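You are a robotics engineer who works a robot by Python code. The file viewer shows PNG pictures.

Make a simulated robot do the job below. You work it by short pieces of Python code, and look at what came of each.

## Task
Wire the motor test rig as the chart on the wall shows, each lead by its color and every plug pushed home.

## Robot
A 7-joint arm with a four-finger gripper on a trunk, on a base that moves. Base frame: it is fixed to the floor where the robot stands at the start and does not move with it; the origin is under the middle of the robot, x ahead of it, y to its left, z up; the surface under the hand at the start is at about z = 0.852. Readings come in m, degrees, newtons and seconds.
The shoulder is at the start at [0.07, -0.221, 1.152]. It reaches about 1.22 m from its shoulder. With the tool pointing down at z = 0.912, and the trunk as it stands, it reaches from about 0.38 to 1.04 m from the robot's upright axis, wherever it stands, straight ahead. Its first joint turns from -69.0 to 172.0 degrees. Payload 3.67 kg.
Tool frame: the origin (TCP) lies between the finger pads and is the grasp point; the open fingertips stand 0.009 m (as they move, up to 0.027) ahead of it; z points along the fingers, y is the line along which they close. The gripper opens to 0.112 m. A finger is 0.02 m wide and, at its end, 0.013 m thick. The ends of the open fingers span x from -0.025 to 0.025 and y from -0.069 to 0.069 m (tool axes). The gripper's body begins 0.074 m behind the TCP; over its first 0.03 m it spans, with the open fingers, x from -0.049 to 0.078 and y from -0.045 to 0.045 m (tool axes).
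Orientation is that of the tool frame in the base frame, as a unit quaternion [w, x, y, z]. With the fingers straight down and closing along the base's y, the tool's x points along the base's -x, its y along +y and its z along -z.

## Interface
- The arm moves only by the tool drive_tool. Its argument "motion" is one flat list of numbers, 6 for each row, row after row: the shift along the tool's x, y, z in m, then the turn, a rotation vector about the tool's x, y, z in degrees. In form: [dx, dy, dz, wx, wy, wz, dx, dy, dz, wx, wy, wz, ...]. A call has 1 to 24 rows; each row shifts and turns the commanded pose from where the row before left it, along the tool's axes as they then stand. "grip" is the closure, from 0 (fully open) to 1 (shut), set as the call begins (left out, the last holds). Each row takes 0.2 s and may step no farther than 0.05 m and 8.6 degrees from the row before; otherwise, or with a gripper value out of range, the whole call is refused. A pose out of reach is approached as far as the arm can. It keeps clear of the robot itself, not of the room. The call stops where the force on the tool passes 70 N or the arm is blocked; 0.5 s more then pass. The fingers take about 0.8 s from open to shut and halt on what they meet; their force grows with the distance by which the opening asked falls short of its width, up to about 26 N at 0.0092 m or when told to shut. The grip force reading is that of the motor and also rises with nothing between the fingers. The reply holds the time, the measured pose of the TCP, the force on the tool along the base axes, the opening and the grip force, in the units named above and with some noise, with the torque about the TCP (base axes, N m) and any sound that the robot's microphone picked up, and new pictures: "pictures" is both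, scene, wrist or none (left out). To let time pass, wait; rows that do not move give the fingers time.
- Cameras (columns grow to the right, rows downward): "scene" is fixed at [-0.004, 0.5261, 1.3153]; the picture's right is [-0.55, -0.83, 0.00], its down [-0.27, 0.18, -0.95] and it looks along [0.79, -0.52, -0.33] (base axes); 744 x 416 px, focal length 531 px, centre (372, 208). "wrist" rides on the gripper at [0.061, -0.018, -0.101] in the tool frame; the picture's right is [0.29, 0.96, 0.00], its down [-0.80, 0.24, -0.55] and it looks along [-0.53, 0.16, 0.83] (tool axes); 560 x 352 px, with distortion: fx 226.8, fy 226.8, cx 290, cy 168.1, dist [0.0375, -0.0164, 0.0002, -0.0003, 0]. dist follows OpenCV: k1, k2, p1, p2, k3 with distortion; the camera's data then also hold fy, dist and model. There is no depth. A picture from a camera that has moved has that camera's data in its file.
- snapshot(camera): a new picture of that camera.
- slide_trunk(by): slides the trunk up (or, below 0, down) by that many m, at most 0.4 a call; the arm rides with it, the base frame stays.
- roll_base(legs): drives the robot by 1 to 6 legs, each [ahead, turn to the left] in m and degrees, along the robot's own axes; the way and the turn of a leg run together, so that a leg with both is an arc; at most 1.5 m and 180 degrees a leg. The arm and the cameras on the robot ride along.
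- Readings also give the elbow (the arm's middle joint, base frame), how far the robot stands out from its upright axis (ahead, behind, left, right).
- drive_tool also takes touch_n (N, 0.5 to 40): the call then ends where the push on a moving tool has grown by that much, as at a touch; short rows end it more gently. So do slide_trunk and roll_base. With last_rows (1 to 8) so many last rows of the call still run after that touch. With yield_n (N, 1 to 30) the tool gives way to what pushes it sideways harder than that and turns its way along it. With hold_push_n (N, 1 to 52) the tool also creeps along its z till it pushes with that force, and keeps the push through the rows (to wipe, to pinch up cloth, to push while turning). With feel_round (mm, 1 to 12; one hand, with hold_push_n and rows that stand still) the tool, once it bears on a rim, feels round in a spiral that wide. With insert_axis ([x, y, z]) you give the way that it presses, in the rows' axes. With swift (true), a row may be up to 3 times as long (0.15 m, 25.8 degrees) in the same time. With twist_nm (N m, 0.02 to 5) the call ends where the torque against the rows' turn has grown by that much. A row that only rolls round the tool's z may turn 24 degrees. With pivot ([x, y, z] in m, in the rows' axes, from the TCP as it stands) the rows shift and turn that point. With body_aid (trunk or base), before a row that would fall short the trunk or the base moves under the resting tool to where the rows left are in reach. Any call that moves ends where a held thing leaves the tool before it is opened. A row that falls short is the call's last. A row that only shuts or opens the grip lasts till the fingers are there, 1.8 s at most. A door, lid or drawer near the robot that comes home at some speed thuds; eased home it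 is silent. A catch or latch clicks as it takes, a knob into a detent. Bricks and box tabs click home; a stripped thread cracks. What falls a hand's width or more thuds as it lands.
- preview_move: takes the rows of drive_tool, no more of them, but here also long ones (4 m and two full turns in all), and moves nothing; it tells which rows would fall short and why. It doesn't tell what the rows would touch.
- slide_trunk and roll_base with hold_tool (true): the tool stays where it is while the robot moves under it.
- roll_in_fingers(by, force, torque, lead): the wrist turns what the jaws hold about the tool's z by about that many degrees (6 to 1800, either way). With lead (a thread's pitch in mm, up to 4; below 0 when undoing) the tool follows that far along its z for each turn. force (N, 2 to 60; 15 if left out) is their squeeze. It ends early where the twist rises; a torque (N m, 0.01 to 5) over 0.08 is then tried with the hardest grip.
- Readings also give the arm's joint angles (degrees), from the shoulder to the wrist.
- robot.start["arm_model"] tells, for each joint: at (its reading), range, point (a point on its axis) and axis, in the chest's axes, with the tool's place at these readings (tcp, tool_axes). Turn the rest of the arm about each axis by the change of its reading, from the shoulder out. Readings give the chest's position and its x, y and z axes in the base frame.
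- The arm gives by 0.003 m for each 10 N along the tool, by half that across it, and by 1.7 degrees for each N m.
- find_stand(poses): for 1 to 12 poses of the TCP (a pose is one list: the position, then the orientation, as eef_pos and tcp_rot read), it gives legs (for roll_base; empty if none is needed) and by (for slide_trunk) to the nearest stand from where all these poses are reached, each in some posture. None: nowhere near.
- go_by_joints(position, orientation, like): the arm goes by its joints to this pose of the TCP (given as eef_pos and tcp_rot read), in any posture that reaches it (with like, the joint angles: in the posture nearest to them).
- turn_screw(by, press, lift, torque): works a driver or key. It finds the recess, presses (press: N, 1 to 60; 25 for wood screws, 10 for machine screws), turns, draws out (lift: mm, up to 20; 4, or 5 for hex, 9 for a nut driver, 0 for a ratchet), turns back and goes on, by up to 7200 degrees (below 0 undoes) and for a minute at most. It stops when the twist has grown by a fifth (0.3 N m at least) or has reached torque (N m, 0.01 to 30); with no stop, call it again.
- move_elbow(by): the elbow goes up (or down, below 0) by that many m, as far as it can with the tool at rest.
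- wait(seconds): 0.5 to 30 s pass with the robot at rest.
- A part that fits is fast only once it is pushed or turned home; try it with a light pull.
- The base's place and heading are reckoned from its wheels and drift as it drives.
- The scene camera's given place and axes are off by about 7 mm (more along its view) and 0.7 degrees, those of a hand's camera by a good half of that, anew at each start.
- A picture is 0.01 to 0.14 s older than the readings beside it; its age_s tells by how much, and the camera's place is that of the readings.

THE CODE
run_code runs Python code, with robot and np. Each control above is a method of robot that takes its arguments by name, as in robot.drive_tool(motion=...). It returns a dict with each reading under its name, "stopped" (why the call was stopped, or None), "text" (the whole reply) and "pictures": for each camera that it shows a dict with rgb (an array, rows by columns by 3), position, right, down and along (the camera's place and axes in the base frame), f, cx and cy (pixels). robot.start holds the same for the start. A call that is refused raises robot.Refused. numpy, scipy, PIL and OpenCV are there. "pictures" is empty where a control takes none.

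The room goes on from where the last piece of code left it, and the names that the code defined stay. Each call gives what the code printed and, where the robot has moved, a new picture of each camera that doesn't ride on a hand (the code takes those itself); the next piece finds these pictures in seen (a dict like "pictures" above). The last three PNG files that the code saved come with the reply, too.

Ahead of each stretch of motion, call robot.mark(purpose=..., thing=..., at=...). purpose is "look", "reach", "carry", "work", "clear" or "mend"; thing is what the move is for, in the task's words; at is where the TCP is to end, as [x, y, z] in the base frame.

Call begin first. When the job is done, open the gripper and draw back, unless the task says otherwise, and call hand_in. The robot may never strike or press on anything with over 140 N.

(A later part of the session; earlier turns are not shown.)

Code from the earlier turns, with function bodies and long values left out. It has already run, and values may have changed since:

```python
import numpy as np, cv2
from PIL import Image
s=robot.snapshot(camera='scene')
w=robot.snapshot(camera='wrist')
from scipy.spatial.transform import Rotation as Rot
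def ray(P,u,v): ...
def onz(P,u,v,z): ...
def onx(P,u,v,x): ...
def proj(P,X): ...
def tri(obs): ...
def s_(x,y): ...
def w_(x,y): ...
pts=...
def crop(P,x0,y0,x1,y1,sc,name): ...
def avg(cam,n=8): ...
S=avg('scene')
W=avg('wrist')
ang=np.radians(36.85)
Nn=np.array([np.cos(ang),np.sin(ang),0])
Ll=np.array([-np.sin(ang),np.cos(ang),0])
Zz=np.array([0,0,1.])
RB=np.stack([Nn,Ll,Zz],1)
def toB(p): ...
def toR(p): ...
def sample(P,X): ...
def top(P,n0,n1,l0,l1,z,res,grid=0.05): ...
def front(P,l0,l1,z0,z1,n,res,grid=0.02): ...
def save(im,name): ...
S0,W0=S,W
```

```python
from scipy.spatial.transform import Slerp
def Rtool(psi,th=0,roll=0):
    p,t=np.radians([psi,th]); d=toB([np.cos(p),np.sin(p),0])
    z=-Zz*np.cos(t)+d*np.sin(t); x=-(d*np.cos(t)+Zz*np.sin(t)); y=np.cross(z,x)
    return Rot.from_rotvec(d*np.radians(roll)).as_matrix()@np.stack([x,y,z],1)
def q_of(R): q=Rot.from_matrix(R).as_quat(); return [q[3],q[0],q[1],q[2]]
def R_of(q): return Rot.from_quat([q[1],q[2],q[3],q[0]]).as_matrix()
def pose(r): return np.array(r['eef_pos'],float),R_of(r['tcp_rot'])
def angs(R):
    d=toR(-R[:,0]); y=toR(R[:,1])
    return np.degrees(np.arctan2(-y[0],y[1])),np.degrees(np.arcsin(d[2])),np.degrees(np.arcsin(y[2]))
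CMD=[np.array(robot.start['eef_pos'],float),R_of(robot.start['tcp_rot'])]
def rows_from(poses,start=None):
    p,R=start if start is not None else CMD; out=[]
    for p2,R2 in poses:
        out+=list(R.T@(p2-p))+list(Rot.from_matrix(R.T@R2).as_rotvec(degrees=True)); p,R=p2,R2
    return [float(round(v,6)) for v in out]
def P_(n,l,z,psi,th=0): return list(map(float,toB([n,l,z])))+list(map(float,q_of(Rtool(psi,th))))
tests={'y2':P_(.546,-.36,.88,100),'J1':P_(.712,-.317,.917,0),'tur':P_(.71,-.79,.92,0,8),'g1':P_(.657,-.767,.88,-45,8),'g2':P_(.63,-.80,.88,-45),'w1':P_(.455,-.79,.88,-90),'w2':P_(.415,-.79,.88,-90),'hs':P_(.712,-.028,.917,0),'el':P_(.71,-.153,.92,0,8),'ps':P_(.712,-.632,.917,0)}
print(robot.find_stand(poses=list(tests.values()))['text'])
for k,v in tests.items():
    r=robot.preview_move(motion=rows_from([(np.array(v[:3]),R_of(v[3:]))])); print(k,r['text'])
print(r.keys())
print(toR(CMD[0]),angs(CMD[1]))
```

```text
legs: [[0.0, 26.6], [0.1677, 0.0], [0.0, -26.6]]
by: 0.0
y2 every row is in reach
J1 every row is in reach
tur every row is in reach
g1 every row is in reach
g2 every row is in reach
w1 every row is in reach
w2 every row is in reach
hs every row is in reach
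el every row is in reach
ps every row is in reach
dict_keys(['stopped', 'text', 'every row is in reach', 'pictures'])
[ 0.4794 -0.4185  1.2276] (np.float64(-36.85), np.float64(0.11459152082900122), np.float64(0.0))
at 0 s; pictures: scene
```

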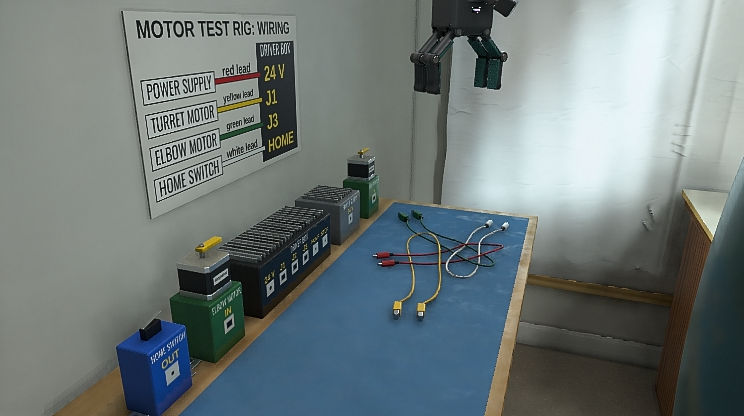

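```python
for k,v in tests.items():
    print(k,robot.find_stand(poses=[v])['text'].replace('\n',' '))
for nm,v in {'tur+2':P_(.73,-.80,.92,0,8),'tur+4':P_(.75,-.81,.92,0,8),'tur+6':P_(.77,-.82,.92,0,8),'turhi':P_(.66,-.79,1.0,0,8),'g2+':P_(.65,-.82,.875,-45),'g2++':P_(.67,-.84,.875,-45)}.items():
    r=robot.preview_move(motion=rows_from([(np.array(v[:3]),R_of(v[3:]))])); print(nm,r['text'])
AM=robot.start['arm_model']
def fk(q,chest=np.array([-0.0007,0.0006,1.1521])):
    R=np.eye(3);t=np.zeros(3);pts=[]
    for i in range(7):
        a=np.array(AM['axis'][i]);a/=np.linalg.norm(a);p=np.array(AM['point'][i])
        pts.append(R@p+t+chest)
        Ri=Rot.from_rotvec(a*np.radians(q[i]-AM['at'][i])).as_matrix()
        t=t+R@(p-Ri@p);R=R@Ri
    return R@np.array(AM['tcp'])+t+chest,R@np.array(AM['tool_axes']).T,pts
from scipy.optimize import least_squares
def ik(p,R,q0):
    lo,hi=np.array(AM['range']).T
    def f(q):
        a,B,_=fk(q); return np.r_[(a-p)*1000,Rot.from_matrix(B.T@R).as_rotvec(degrees=True)*5,(q-q0)*0.01]
    s=least_squares(f,np.clip(q0,lo+.1,hi-.1),bounds=(lo,hi)); return s.x,np.linalg.norm(s.fun[:6])
q0=np.array(AM['at'])
for k,v in tests.items():
    q,e=ik(np.array(v[:3]),R_of(v[3:]),q0); print(k,q.round(0),round(e,2),toR(fk(q)[2][3]))
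```

```text
y2 legs: [] by: 0.0
J1 legs: [] by: 0.0
tur legs: [[0.15, 0.0]] by: 0.0
g1 legs: [[0.075, 0.0]] by: 0.0
g2 legs: [[0.15, 0.0]] by: 0.0
w1 legs: [] by: 0.0
w2 legs: [] by: 0.0
hs legs: [[0.0, -90.0], [-0.075, 0.0], [0.0, 90.0]] by: 0.0
el legs: [] by: 0.0
ps legs: [[0.0, 45.0], [0.1061, 0.0], [0.0, -45.0]] by: 0.0
tur+2 every row is in reach
tur+4 every row is in reach
tur+6 would fall short: row 1 (row 1: the arm is stretched; short by 0.013 m and 1.0 degrees; no clear posture reaches the last pose from here; it does with the base 0.1 m ahead and 0.0 to the left; it does with the tool turned by [18.0, -24.0, 0.0] degrees about the base axes; with body_aid the robot looks for a place from which the rows are in reach)
turhi every row is in reach
g2+ every row is in reach
g2++ every row is in reach
y2 [128.   7.  38. 109. -55. -42. -69.] 0.0 [ 0.2429 -0.5067  1.4456]
J1 [129. -15.  29.  83. -19. -47.   6.] 0.0 [ 0.3386 -0.3426  1.4412]
tur [110.   9.  22.  46. -21. -60. -29.] 0.0 [ 0.2808 -0.5692  1.2951]
g1 [117.   6.  10.  64. -17. -46.  18.] 0.0 [ 0.2804 -0.5406  1.3522]
g2 [113.   9.  11.  56. -16. -59.  13.] 0.0 [ 0.2709 -0.5672  1.3218]
w1 [128.  10.  -4.  86.  -5. -41.  46.] 0.0 [ 0.2072 -0.5495  1.4369]
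w2 [130.  12.  -6.  91.  -5. -39.  45.] 0.0 [ 0.1865 -0.5528  1.4525]
hs [123. -23.  54.  80. -43. -55.  40.] 0.0 [ 0.3838 -0.2752  1.3892]
el [135. -23.  37.  90. -22. -36.  21.] 0.0 [ 0.3385 -0.2499  1.4653]
ps [117.   2.  21.  63. -23. -58. -15.] 0.0 [ 0.3047 -0.5048  1.3614]
at 0 s; pictures: scene
```

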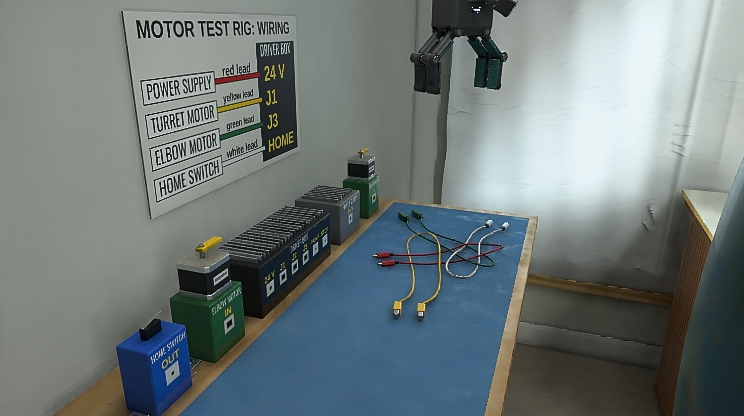

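```python
from scipy.interpolate import CubicSpline, PchipInterpolator
LOG=[]; VIEWS={}
def state():
    return np.r_[toR(CMD[0]),angs(CMD[1])]
def st2pose(s): return toB(s[:3]),Rtool(s[3],s[4],s[5] if len(s)>5 else 0)
def plan(wps,vmax=0.04,wmax=7.5,ease=True,nmin=2):
    s0=state(); pts=[s0]+[np.r_[w,[0]*(6-len(w))].astype(float) for w in wps]; pts=np.array(pts)
    seg=[max(np.linalg.norm(b[:3]-a[:3])/vmax,np.linalg.norm(b[3:]-a[3:])/wmax,1e-3) for a,b in zip(pts[:-1],pts[1:])]
    t=np.r_[0,np.cumsum(seg)]; sp=PchipInterpolator(t,pts)
    tt=np.linspace(0,t[-1],600); X=sp(tt)
    c=np.r_[0,np.cumsum(np.maximum(np.linalg.norm(np.diff(X[:,:3],axis=0),axis=1)/vmax,np.linalg.norm(np.diff(X[:,3:],axis=0),axis=1)/wmax)+1e-9)]
    n=max(nmin,int(np.ceil(c[-1]+(1.4 if ease else 0))))
    w=np.ones(n)
    if ease and n>=4: w[0]=.5;w[-1]=.35;w[-2]=.75
    elif ease and n>=2: w[-1]=.5
    u=np.cumsum(w)/w.sum()*c[-1]
    return [st2pose(sp(np.interp(x,c,tt))) for x in u]
def show(r):
    p,R=pose(r); print('t',r['time_s'],'rig',toR(p),'ang',np.round(angs(R),2),'F',toR(r['ft_force']).round(1),'T',toR(r['wrist_torque']).round(2),'gap',r['finger_gap'],r['grasp_force'],'stop',r['stopped'])
def run(poses,**kw):
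    assert len(poses)<=24,len(poses)
    r=robot.drive_tool(motion=rows_from(poses),**kw); LOG.append(r)
    if r['stopped'] or 'hold_push_n' in kw or 'yield_n' in kw:
        CMD[0],CMD[1]=pose(r); print(r['text'])
    else:
        CMD[0],CMD[1]=poses[-1]
        ex=[l for l in r['text'].split('\n') if not any(l.startswith(k) for k in ['time_s','eef_pos','tcp_rot','ft_force','wrist_torque','finger_gap','grasp_force','elbow','trunk travel','robot x','stands out','chest'])]
        print(ex)
    show(r); return r
def go(wps,vmax=0.04,wmax=7.5,ease=True,nmin=2,**kw): return run(plan(wps,vmax,wmax,ease,nmin),**kw)
def look(name,n=6):
    Wv=avg('wrist',n); Sv=avg('scene',n); Wv['tcp']=pose(LOG[-1]); Wv['cmd']=(CMD[0].copy(),CMD[1].copy()); Wv['gap']=LOG[-1]['finger_gap']; VIEWS[name]=(Wv,Sv); return Wv,Sv
def big(P,name,sc=3): Image.fromarray(P['rgb']).resize((P['rgb'].shape[1]*sc,P['rgb'].shape[0]*sc),Image.BICUBIC).save(name)
W0['tcp']=pose(robot.start); VIEWS['start']=(W0,S0)
robot.mark(purpose='reach',thing='yellow lead, first plug',at=list(map(float,toB([.547,-.36,.88]))))
r=go([[.52,-.39,1.08,15,0]],grip=0.68)
W,S=look('mid1'); big(W,'w.png')
```

```text
['joint angles: [150.0, 5.8, 31.7, 109.4, -26.0, -50.1, -8.6]', "joints allow a turn about the tool's z of: [100.0, -190.0]"]
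t 2.3 rig [ 0.5198 -0.3896  1.0805] ang [15.1  -0.26 -0.  ] F [ 0.2  0.6 -0.7] T [0.   0.02 0.  ] gap 0.0362 0.1 stop None
at 2 s; pictures: scene, w.png
```

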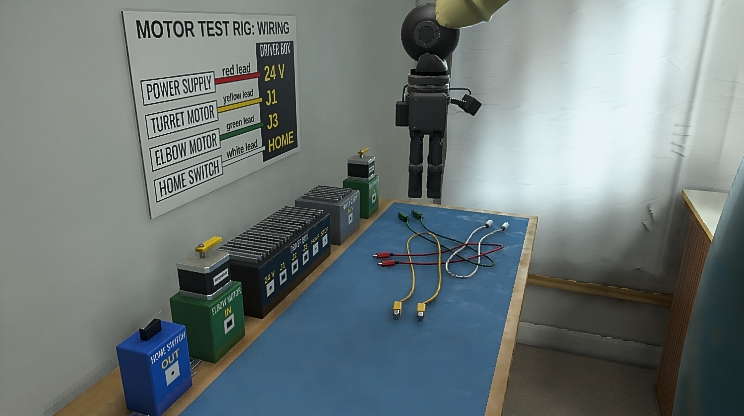

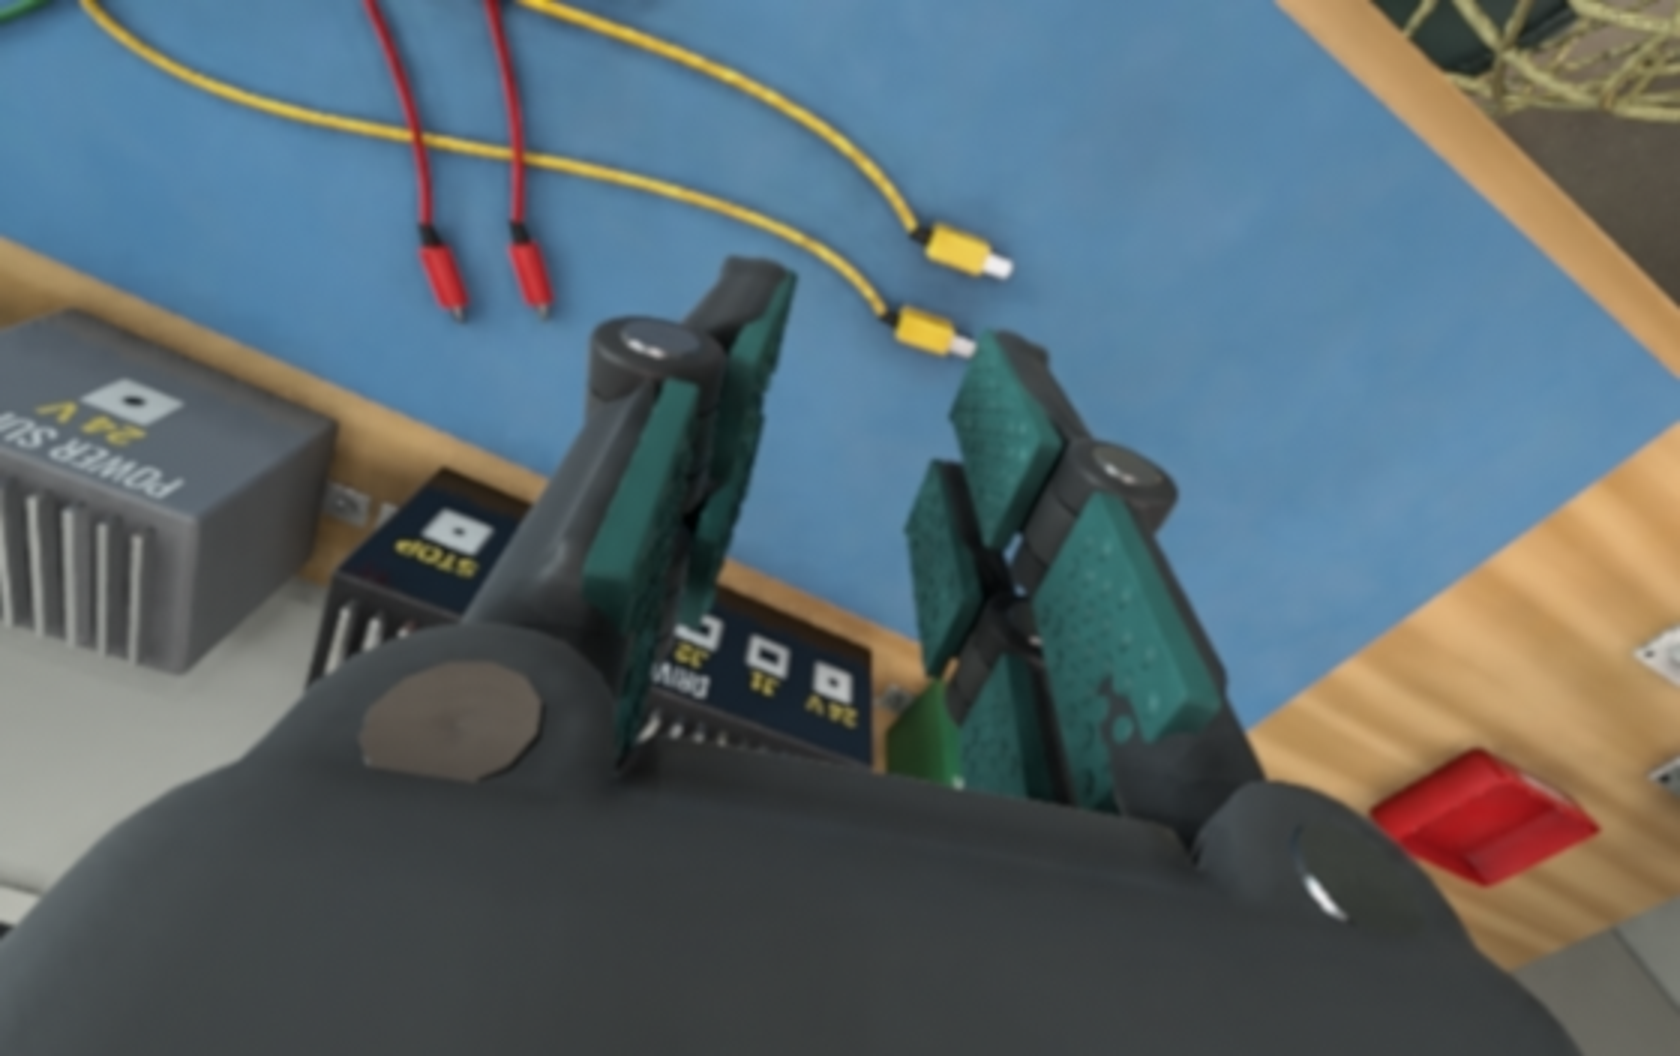

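```python
save(top(W,0.47,0.67,-0.58,-0.29,0.862,0.0002,0.02),'a.png')
# overlay tool frame points on scene
def overlay(P,pts,box,sc,name,col=(255,0,255)):
    x0,y0,x1,y1=box
    im=np.array(Image.fromarray(P['rgb'][y0:y1,x0:x1]).resize(((x1-x0)*sc,(y1-y0)*sc),Image.BICUBIC))
    if len(pts):
      for u,v in proj(P,np.array(pts)):
        cv2.circle(im,(int(round((u-x0+.5)*sc-.5)),int(round((v-y0+.5)*sc-.5))),3,col,-1)
    if name: save(im,name)
    return im
p,R=W['tcp']
tp=[[x,y,0.0265] for x in(-.025,-.005,.005,.025) for y in(-.018,.018)]+[[0,0,0],[-.049,0,-.074],[-.049,0,-.104],[0.061,-.018,-.101]]
overlay(S,[p+R@np.array(t) for t in tp],(380,60,500,215),9,'b.png')
overlay(W,[p+R@np.array(t) for t in tp[:9]],(200,60,400,250),7,'c.png')
```

```text
at 2 s; pictures: a.png, b.png, c.png
```

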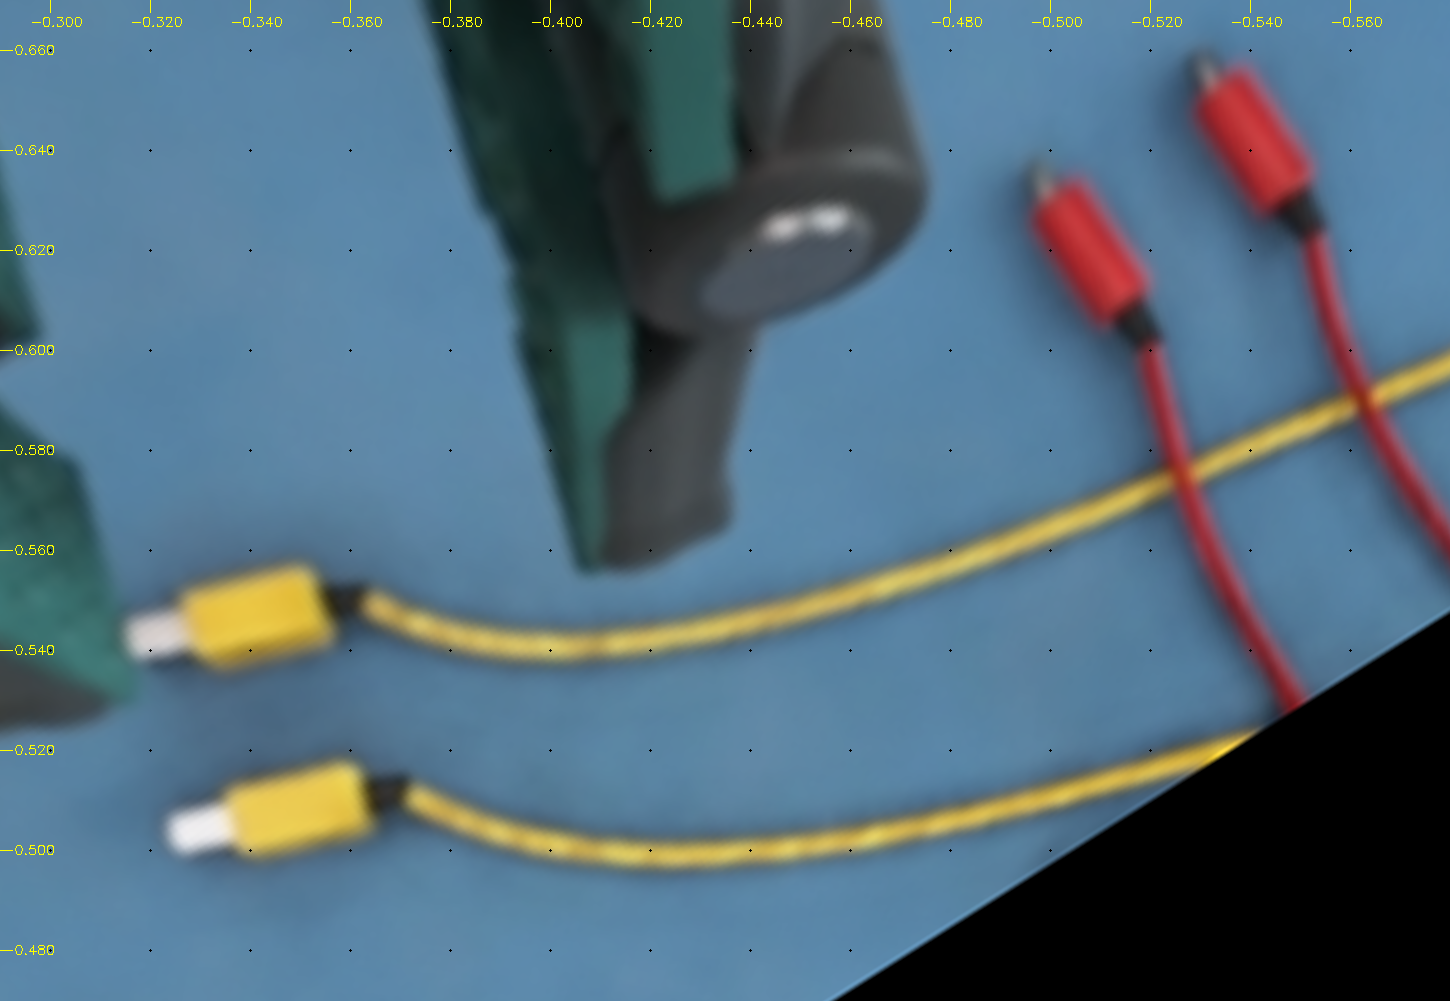

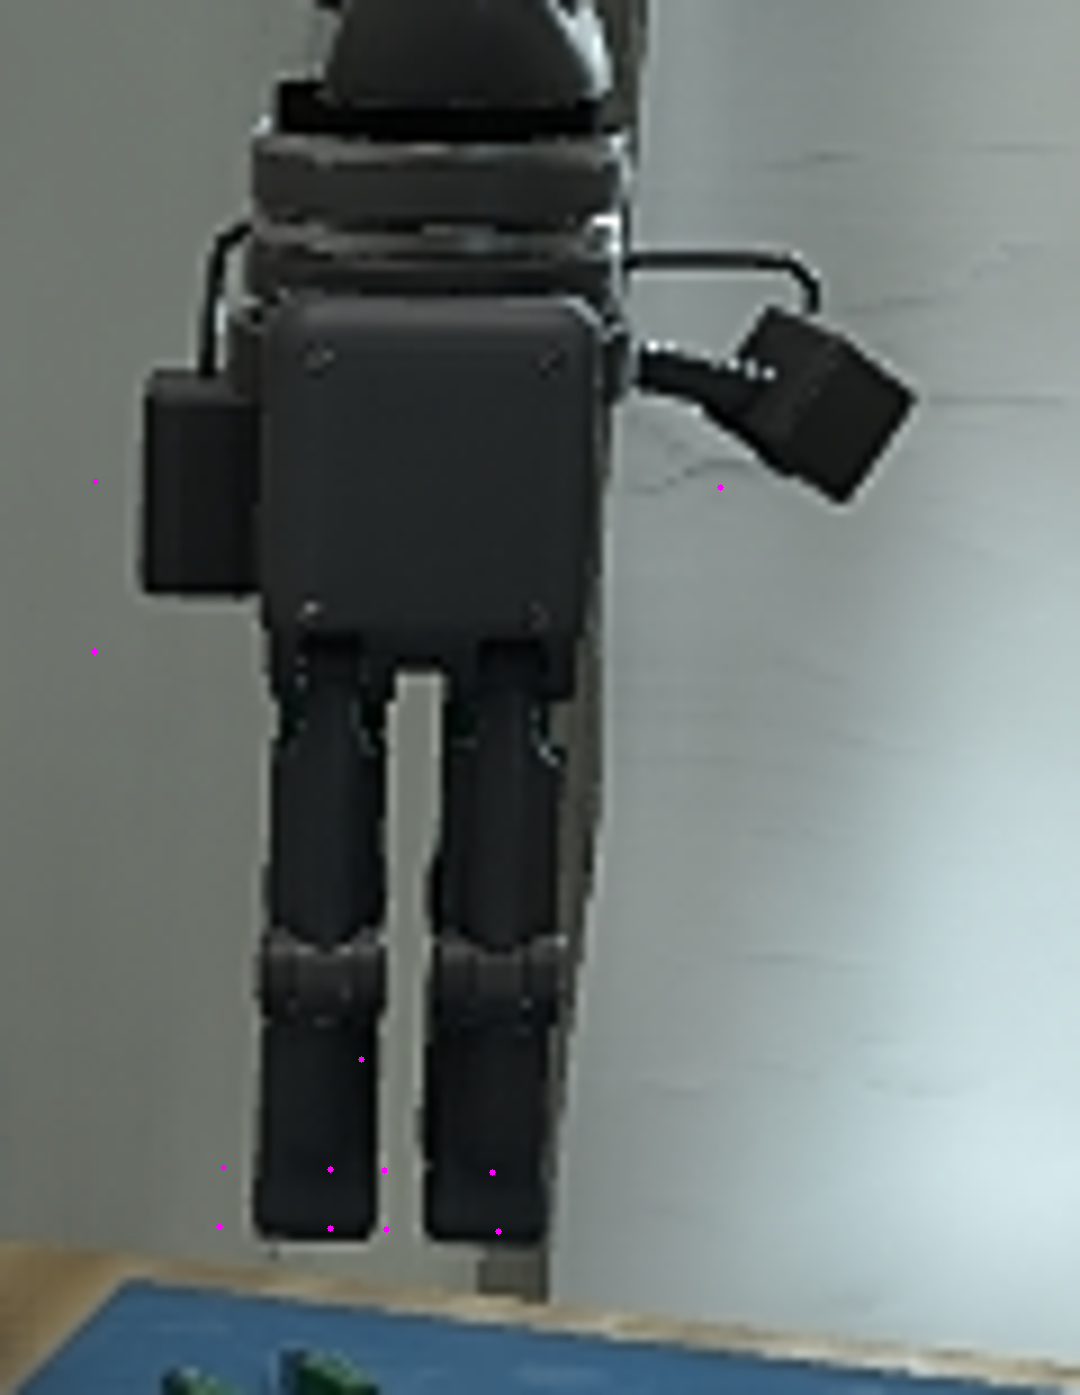

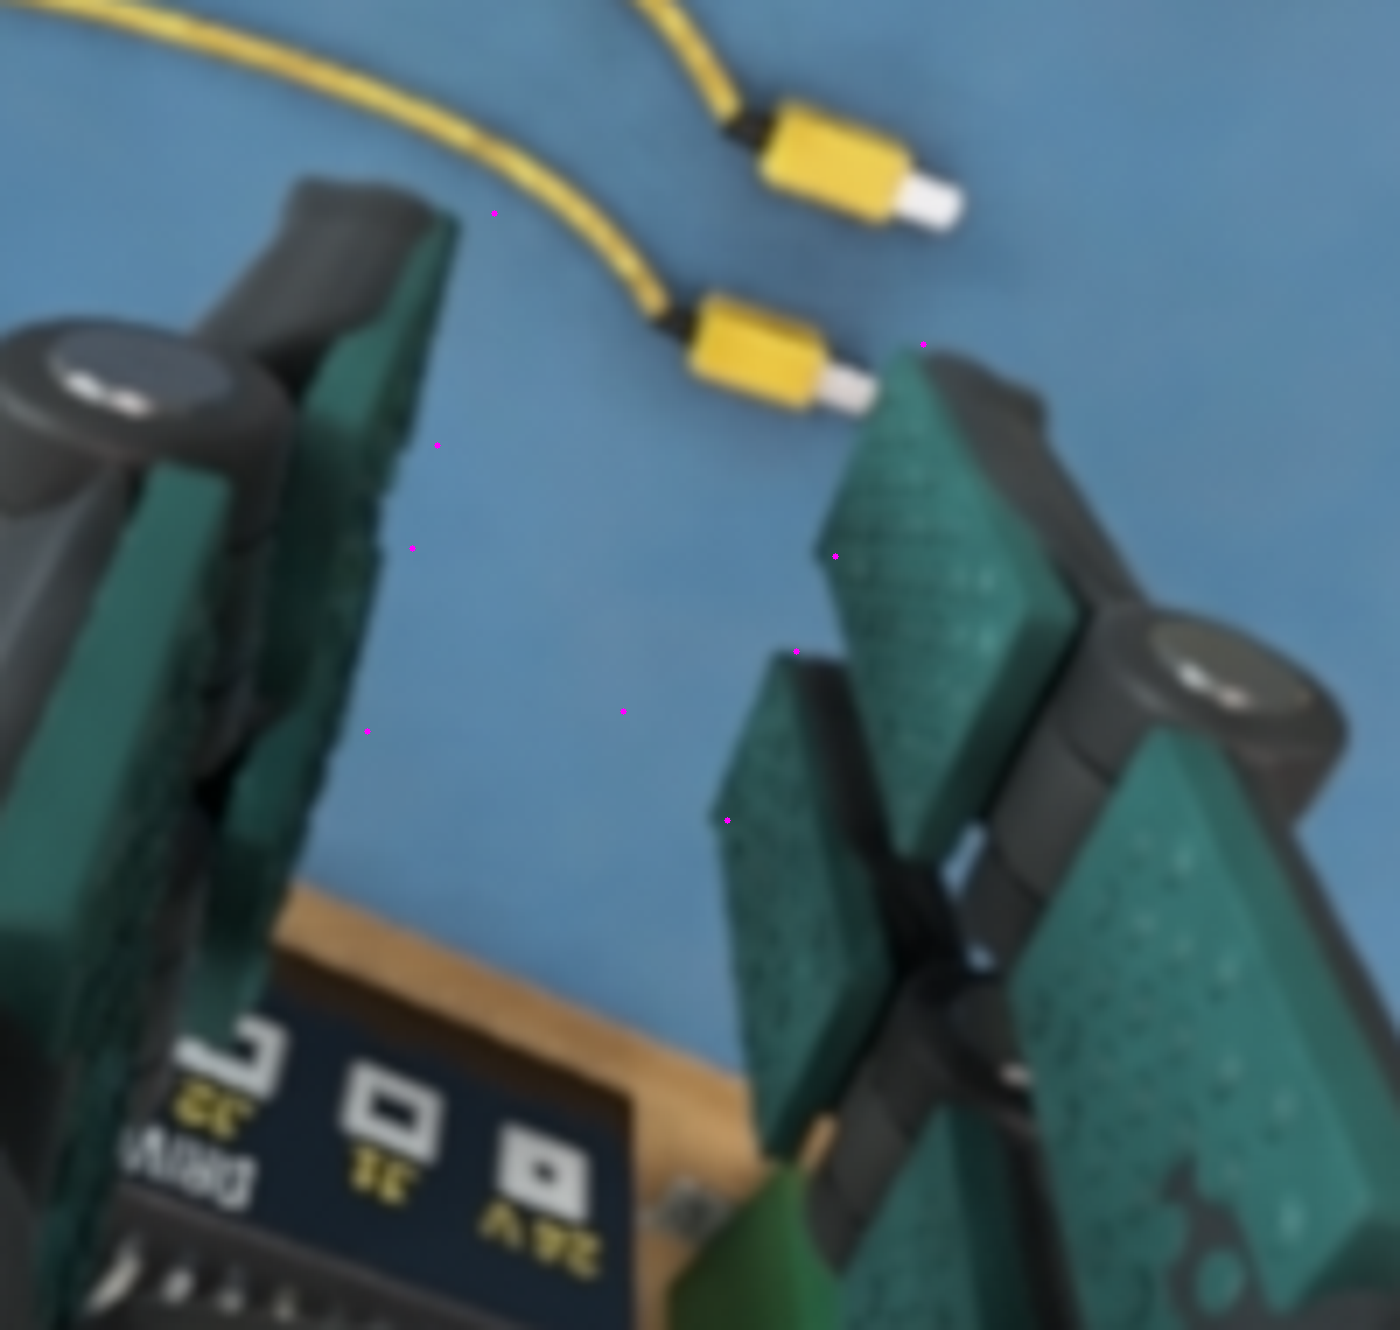

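```python
r=go([[.545,-.362,0.975,90,0],[.549,-.359,0.915,101,0]],grip=0.725)
W,S=look('pre_y2'); big(W,'w.png')
save(top(W,0.48,0.60,-0.42,-0.29,0.865,0.0001,0.01),'a.png')
p,R=W['tcp']
tp=[[x,y,0.0265] for x in(-.025,-.005,.005,.025) for y in(-.0155,.0155)]
overlay(S,[p+R@np.array(t) for t in tp],(360,230,460,335),10,'b.png');
```

```text
['joint angles: [127.8, 10.4, 42.5, 109.0, -56.5, -47.3, -69.1]', "joints allow a turn about the tool's z of: [160.0, -110.0]"]
t 5.6 rig [ 0.548  -0.3603  0.9154] ang [100.95   0.3   -0.13] F [ 0.4 -0.7 -0.3] T [-0.01  0.04 -0.03] gap 0.0313 0.0 stop None
at 6 s; pictures: scene, w.png, a.png, b.png
```

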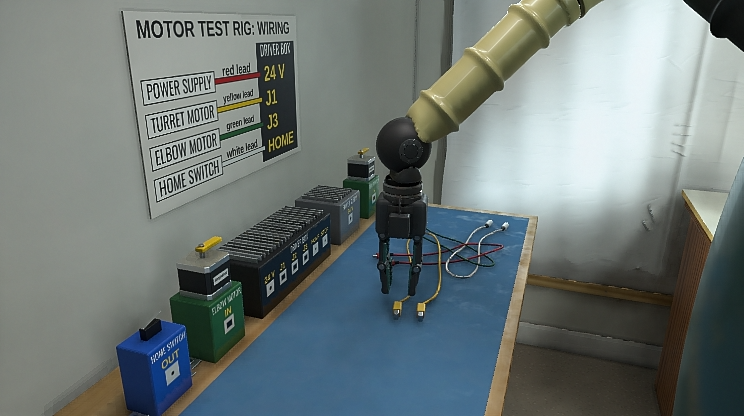

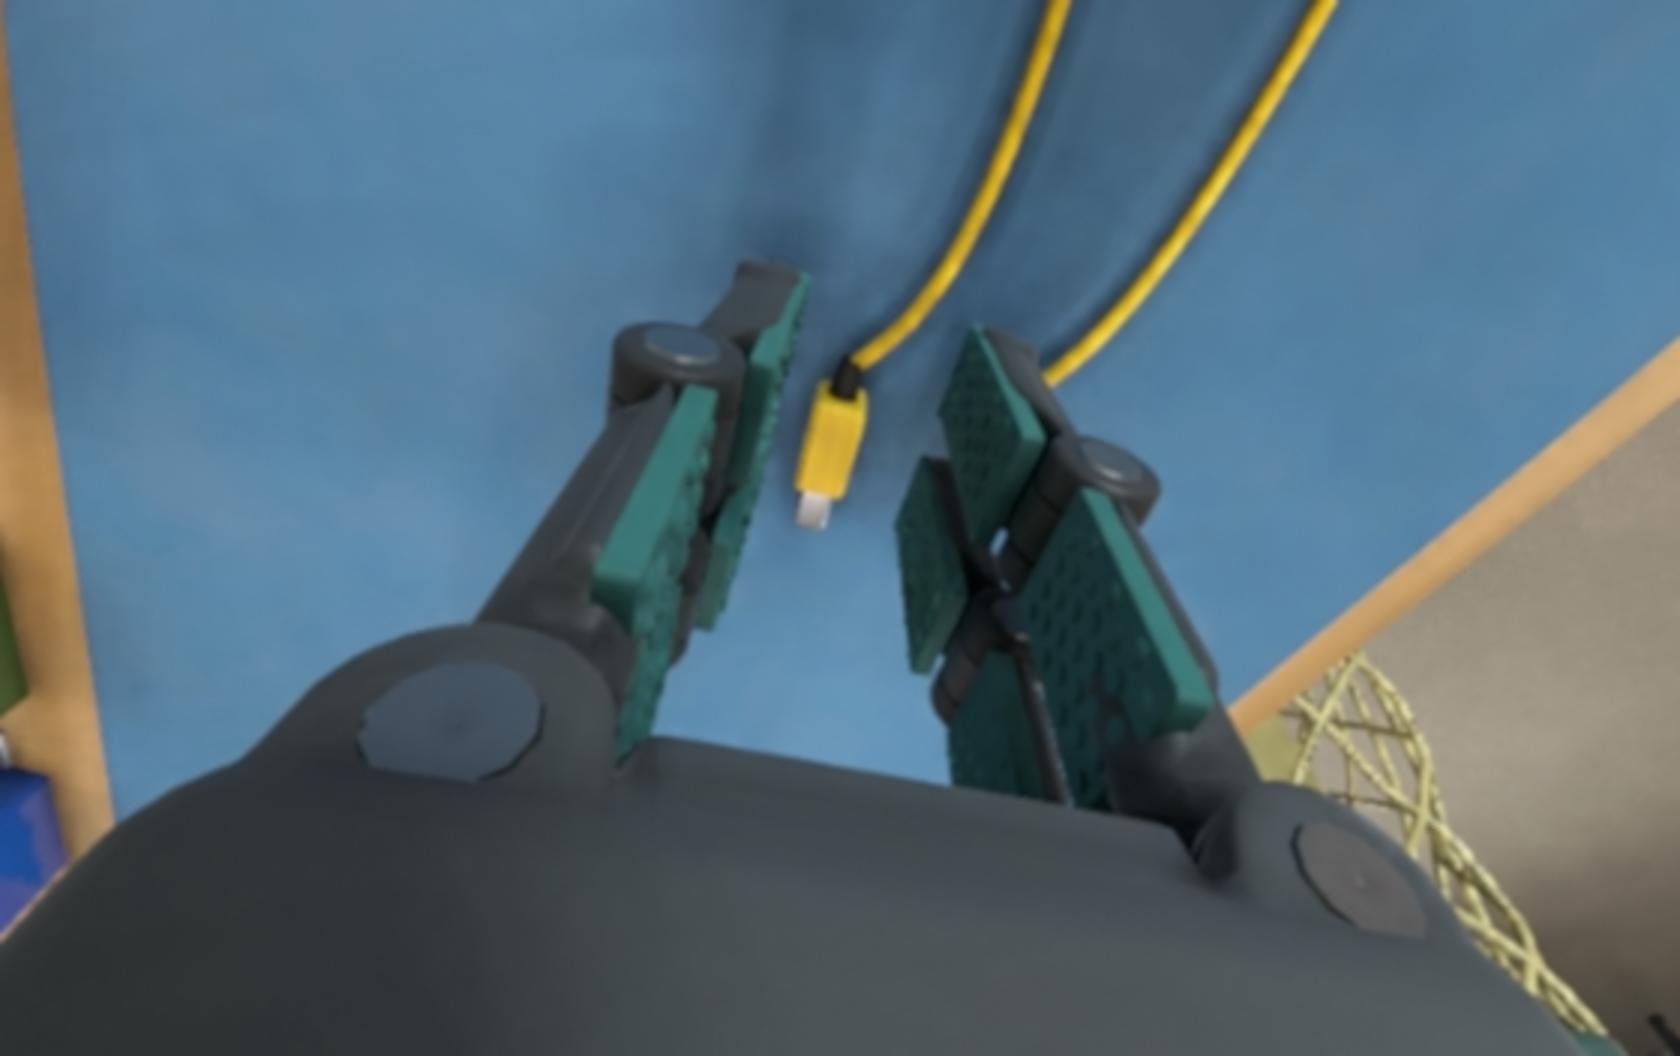

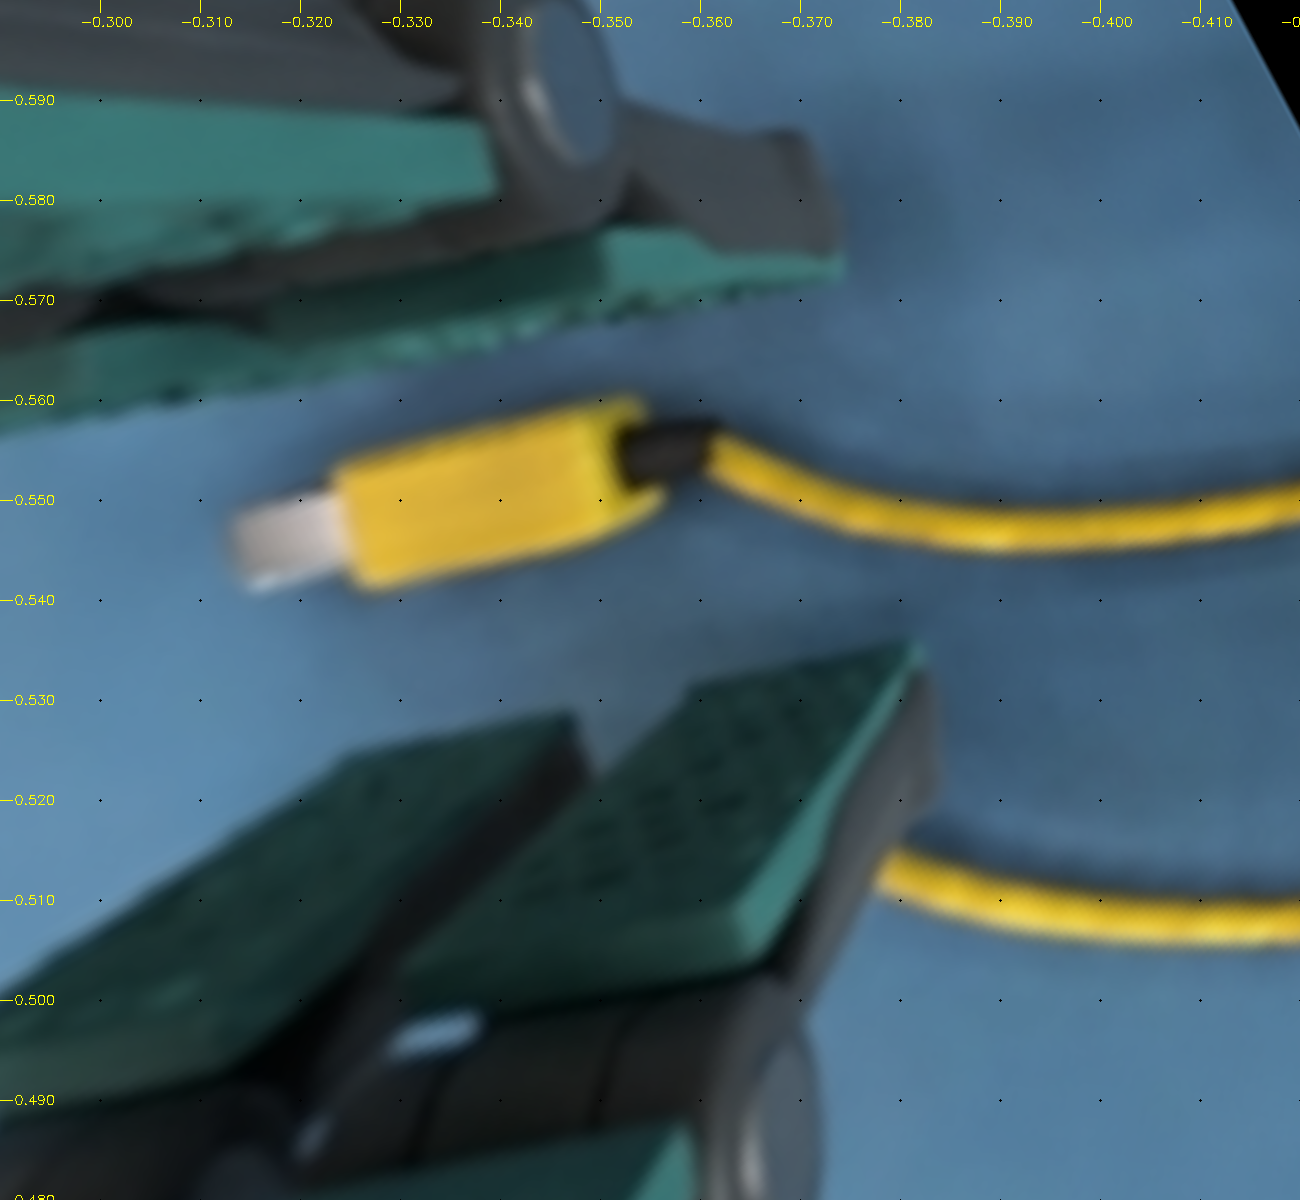

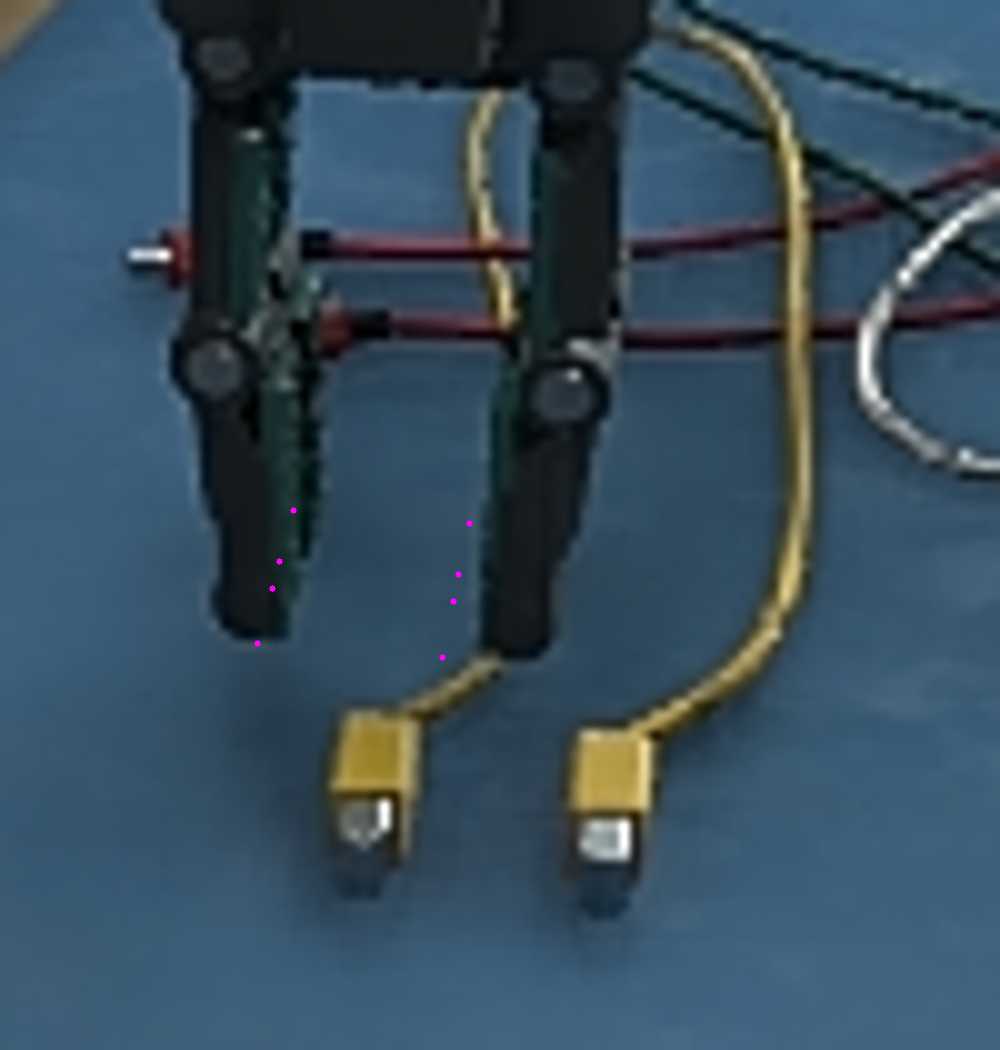

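```python
ps=[robot.snapshot(camera='wrist') for i in range(4)]
for x in ps: print(x['pictures']['wrist']['position'],x['pictures']['wrist']['along'])
print(ps[0].keys())
Sa=avg('scene',16)
def cropn(P,box,sc,mode=Image.NEAREST):
    x0,y0,x1,y1=box; return np.array(Image.fromarray(P['rgb'][y0:y1,x0:x1]).resize(((x1-x0)*sc,(y1-y0)*sc),mode))
save(np.hstack([cropn(Sa,(388,296,432,326),20),cropn(Sa,(388,296,432,326),20,Image.LANCZOS)]),'a.png')
W1=VIEWS['mid1'][0]
save(np.hstack([cropn(W1,(290,66,345,126),16,Image.LANCZOS),cropn(W,(250,118,305,178),16,Image.LANCZOS)]),'b.png')
save(np.hstack([cropn(S0,(390,203,430,228),22,Image.LANCZOS),cropn(S0,(478,214,518,239),22,Image.LANCZOS)]),'c.png')
```

```text
[0.7141 0.0141 1.0149] [-0.5036  0.2401 -0.8299]
[0.7141 0.0141 1.0149] [-0.5036  0.2401 -0.8299]
[0.7141 0.0141 1.0149] [-0.5036  0.2401 -0.8299]
[0.7141 0.0141 1.0149] [-0.5036  0.2401 -0.8299]
dict_keys(['stopped', 'text', 'taken', 'pictures'])
at 6 s; pictures: a.png, b.png, c.png
```

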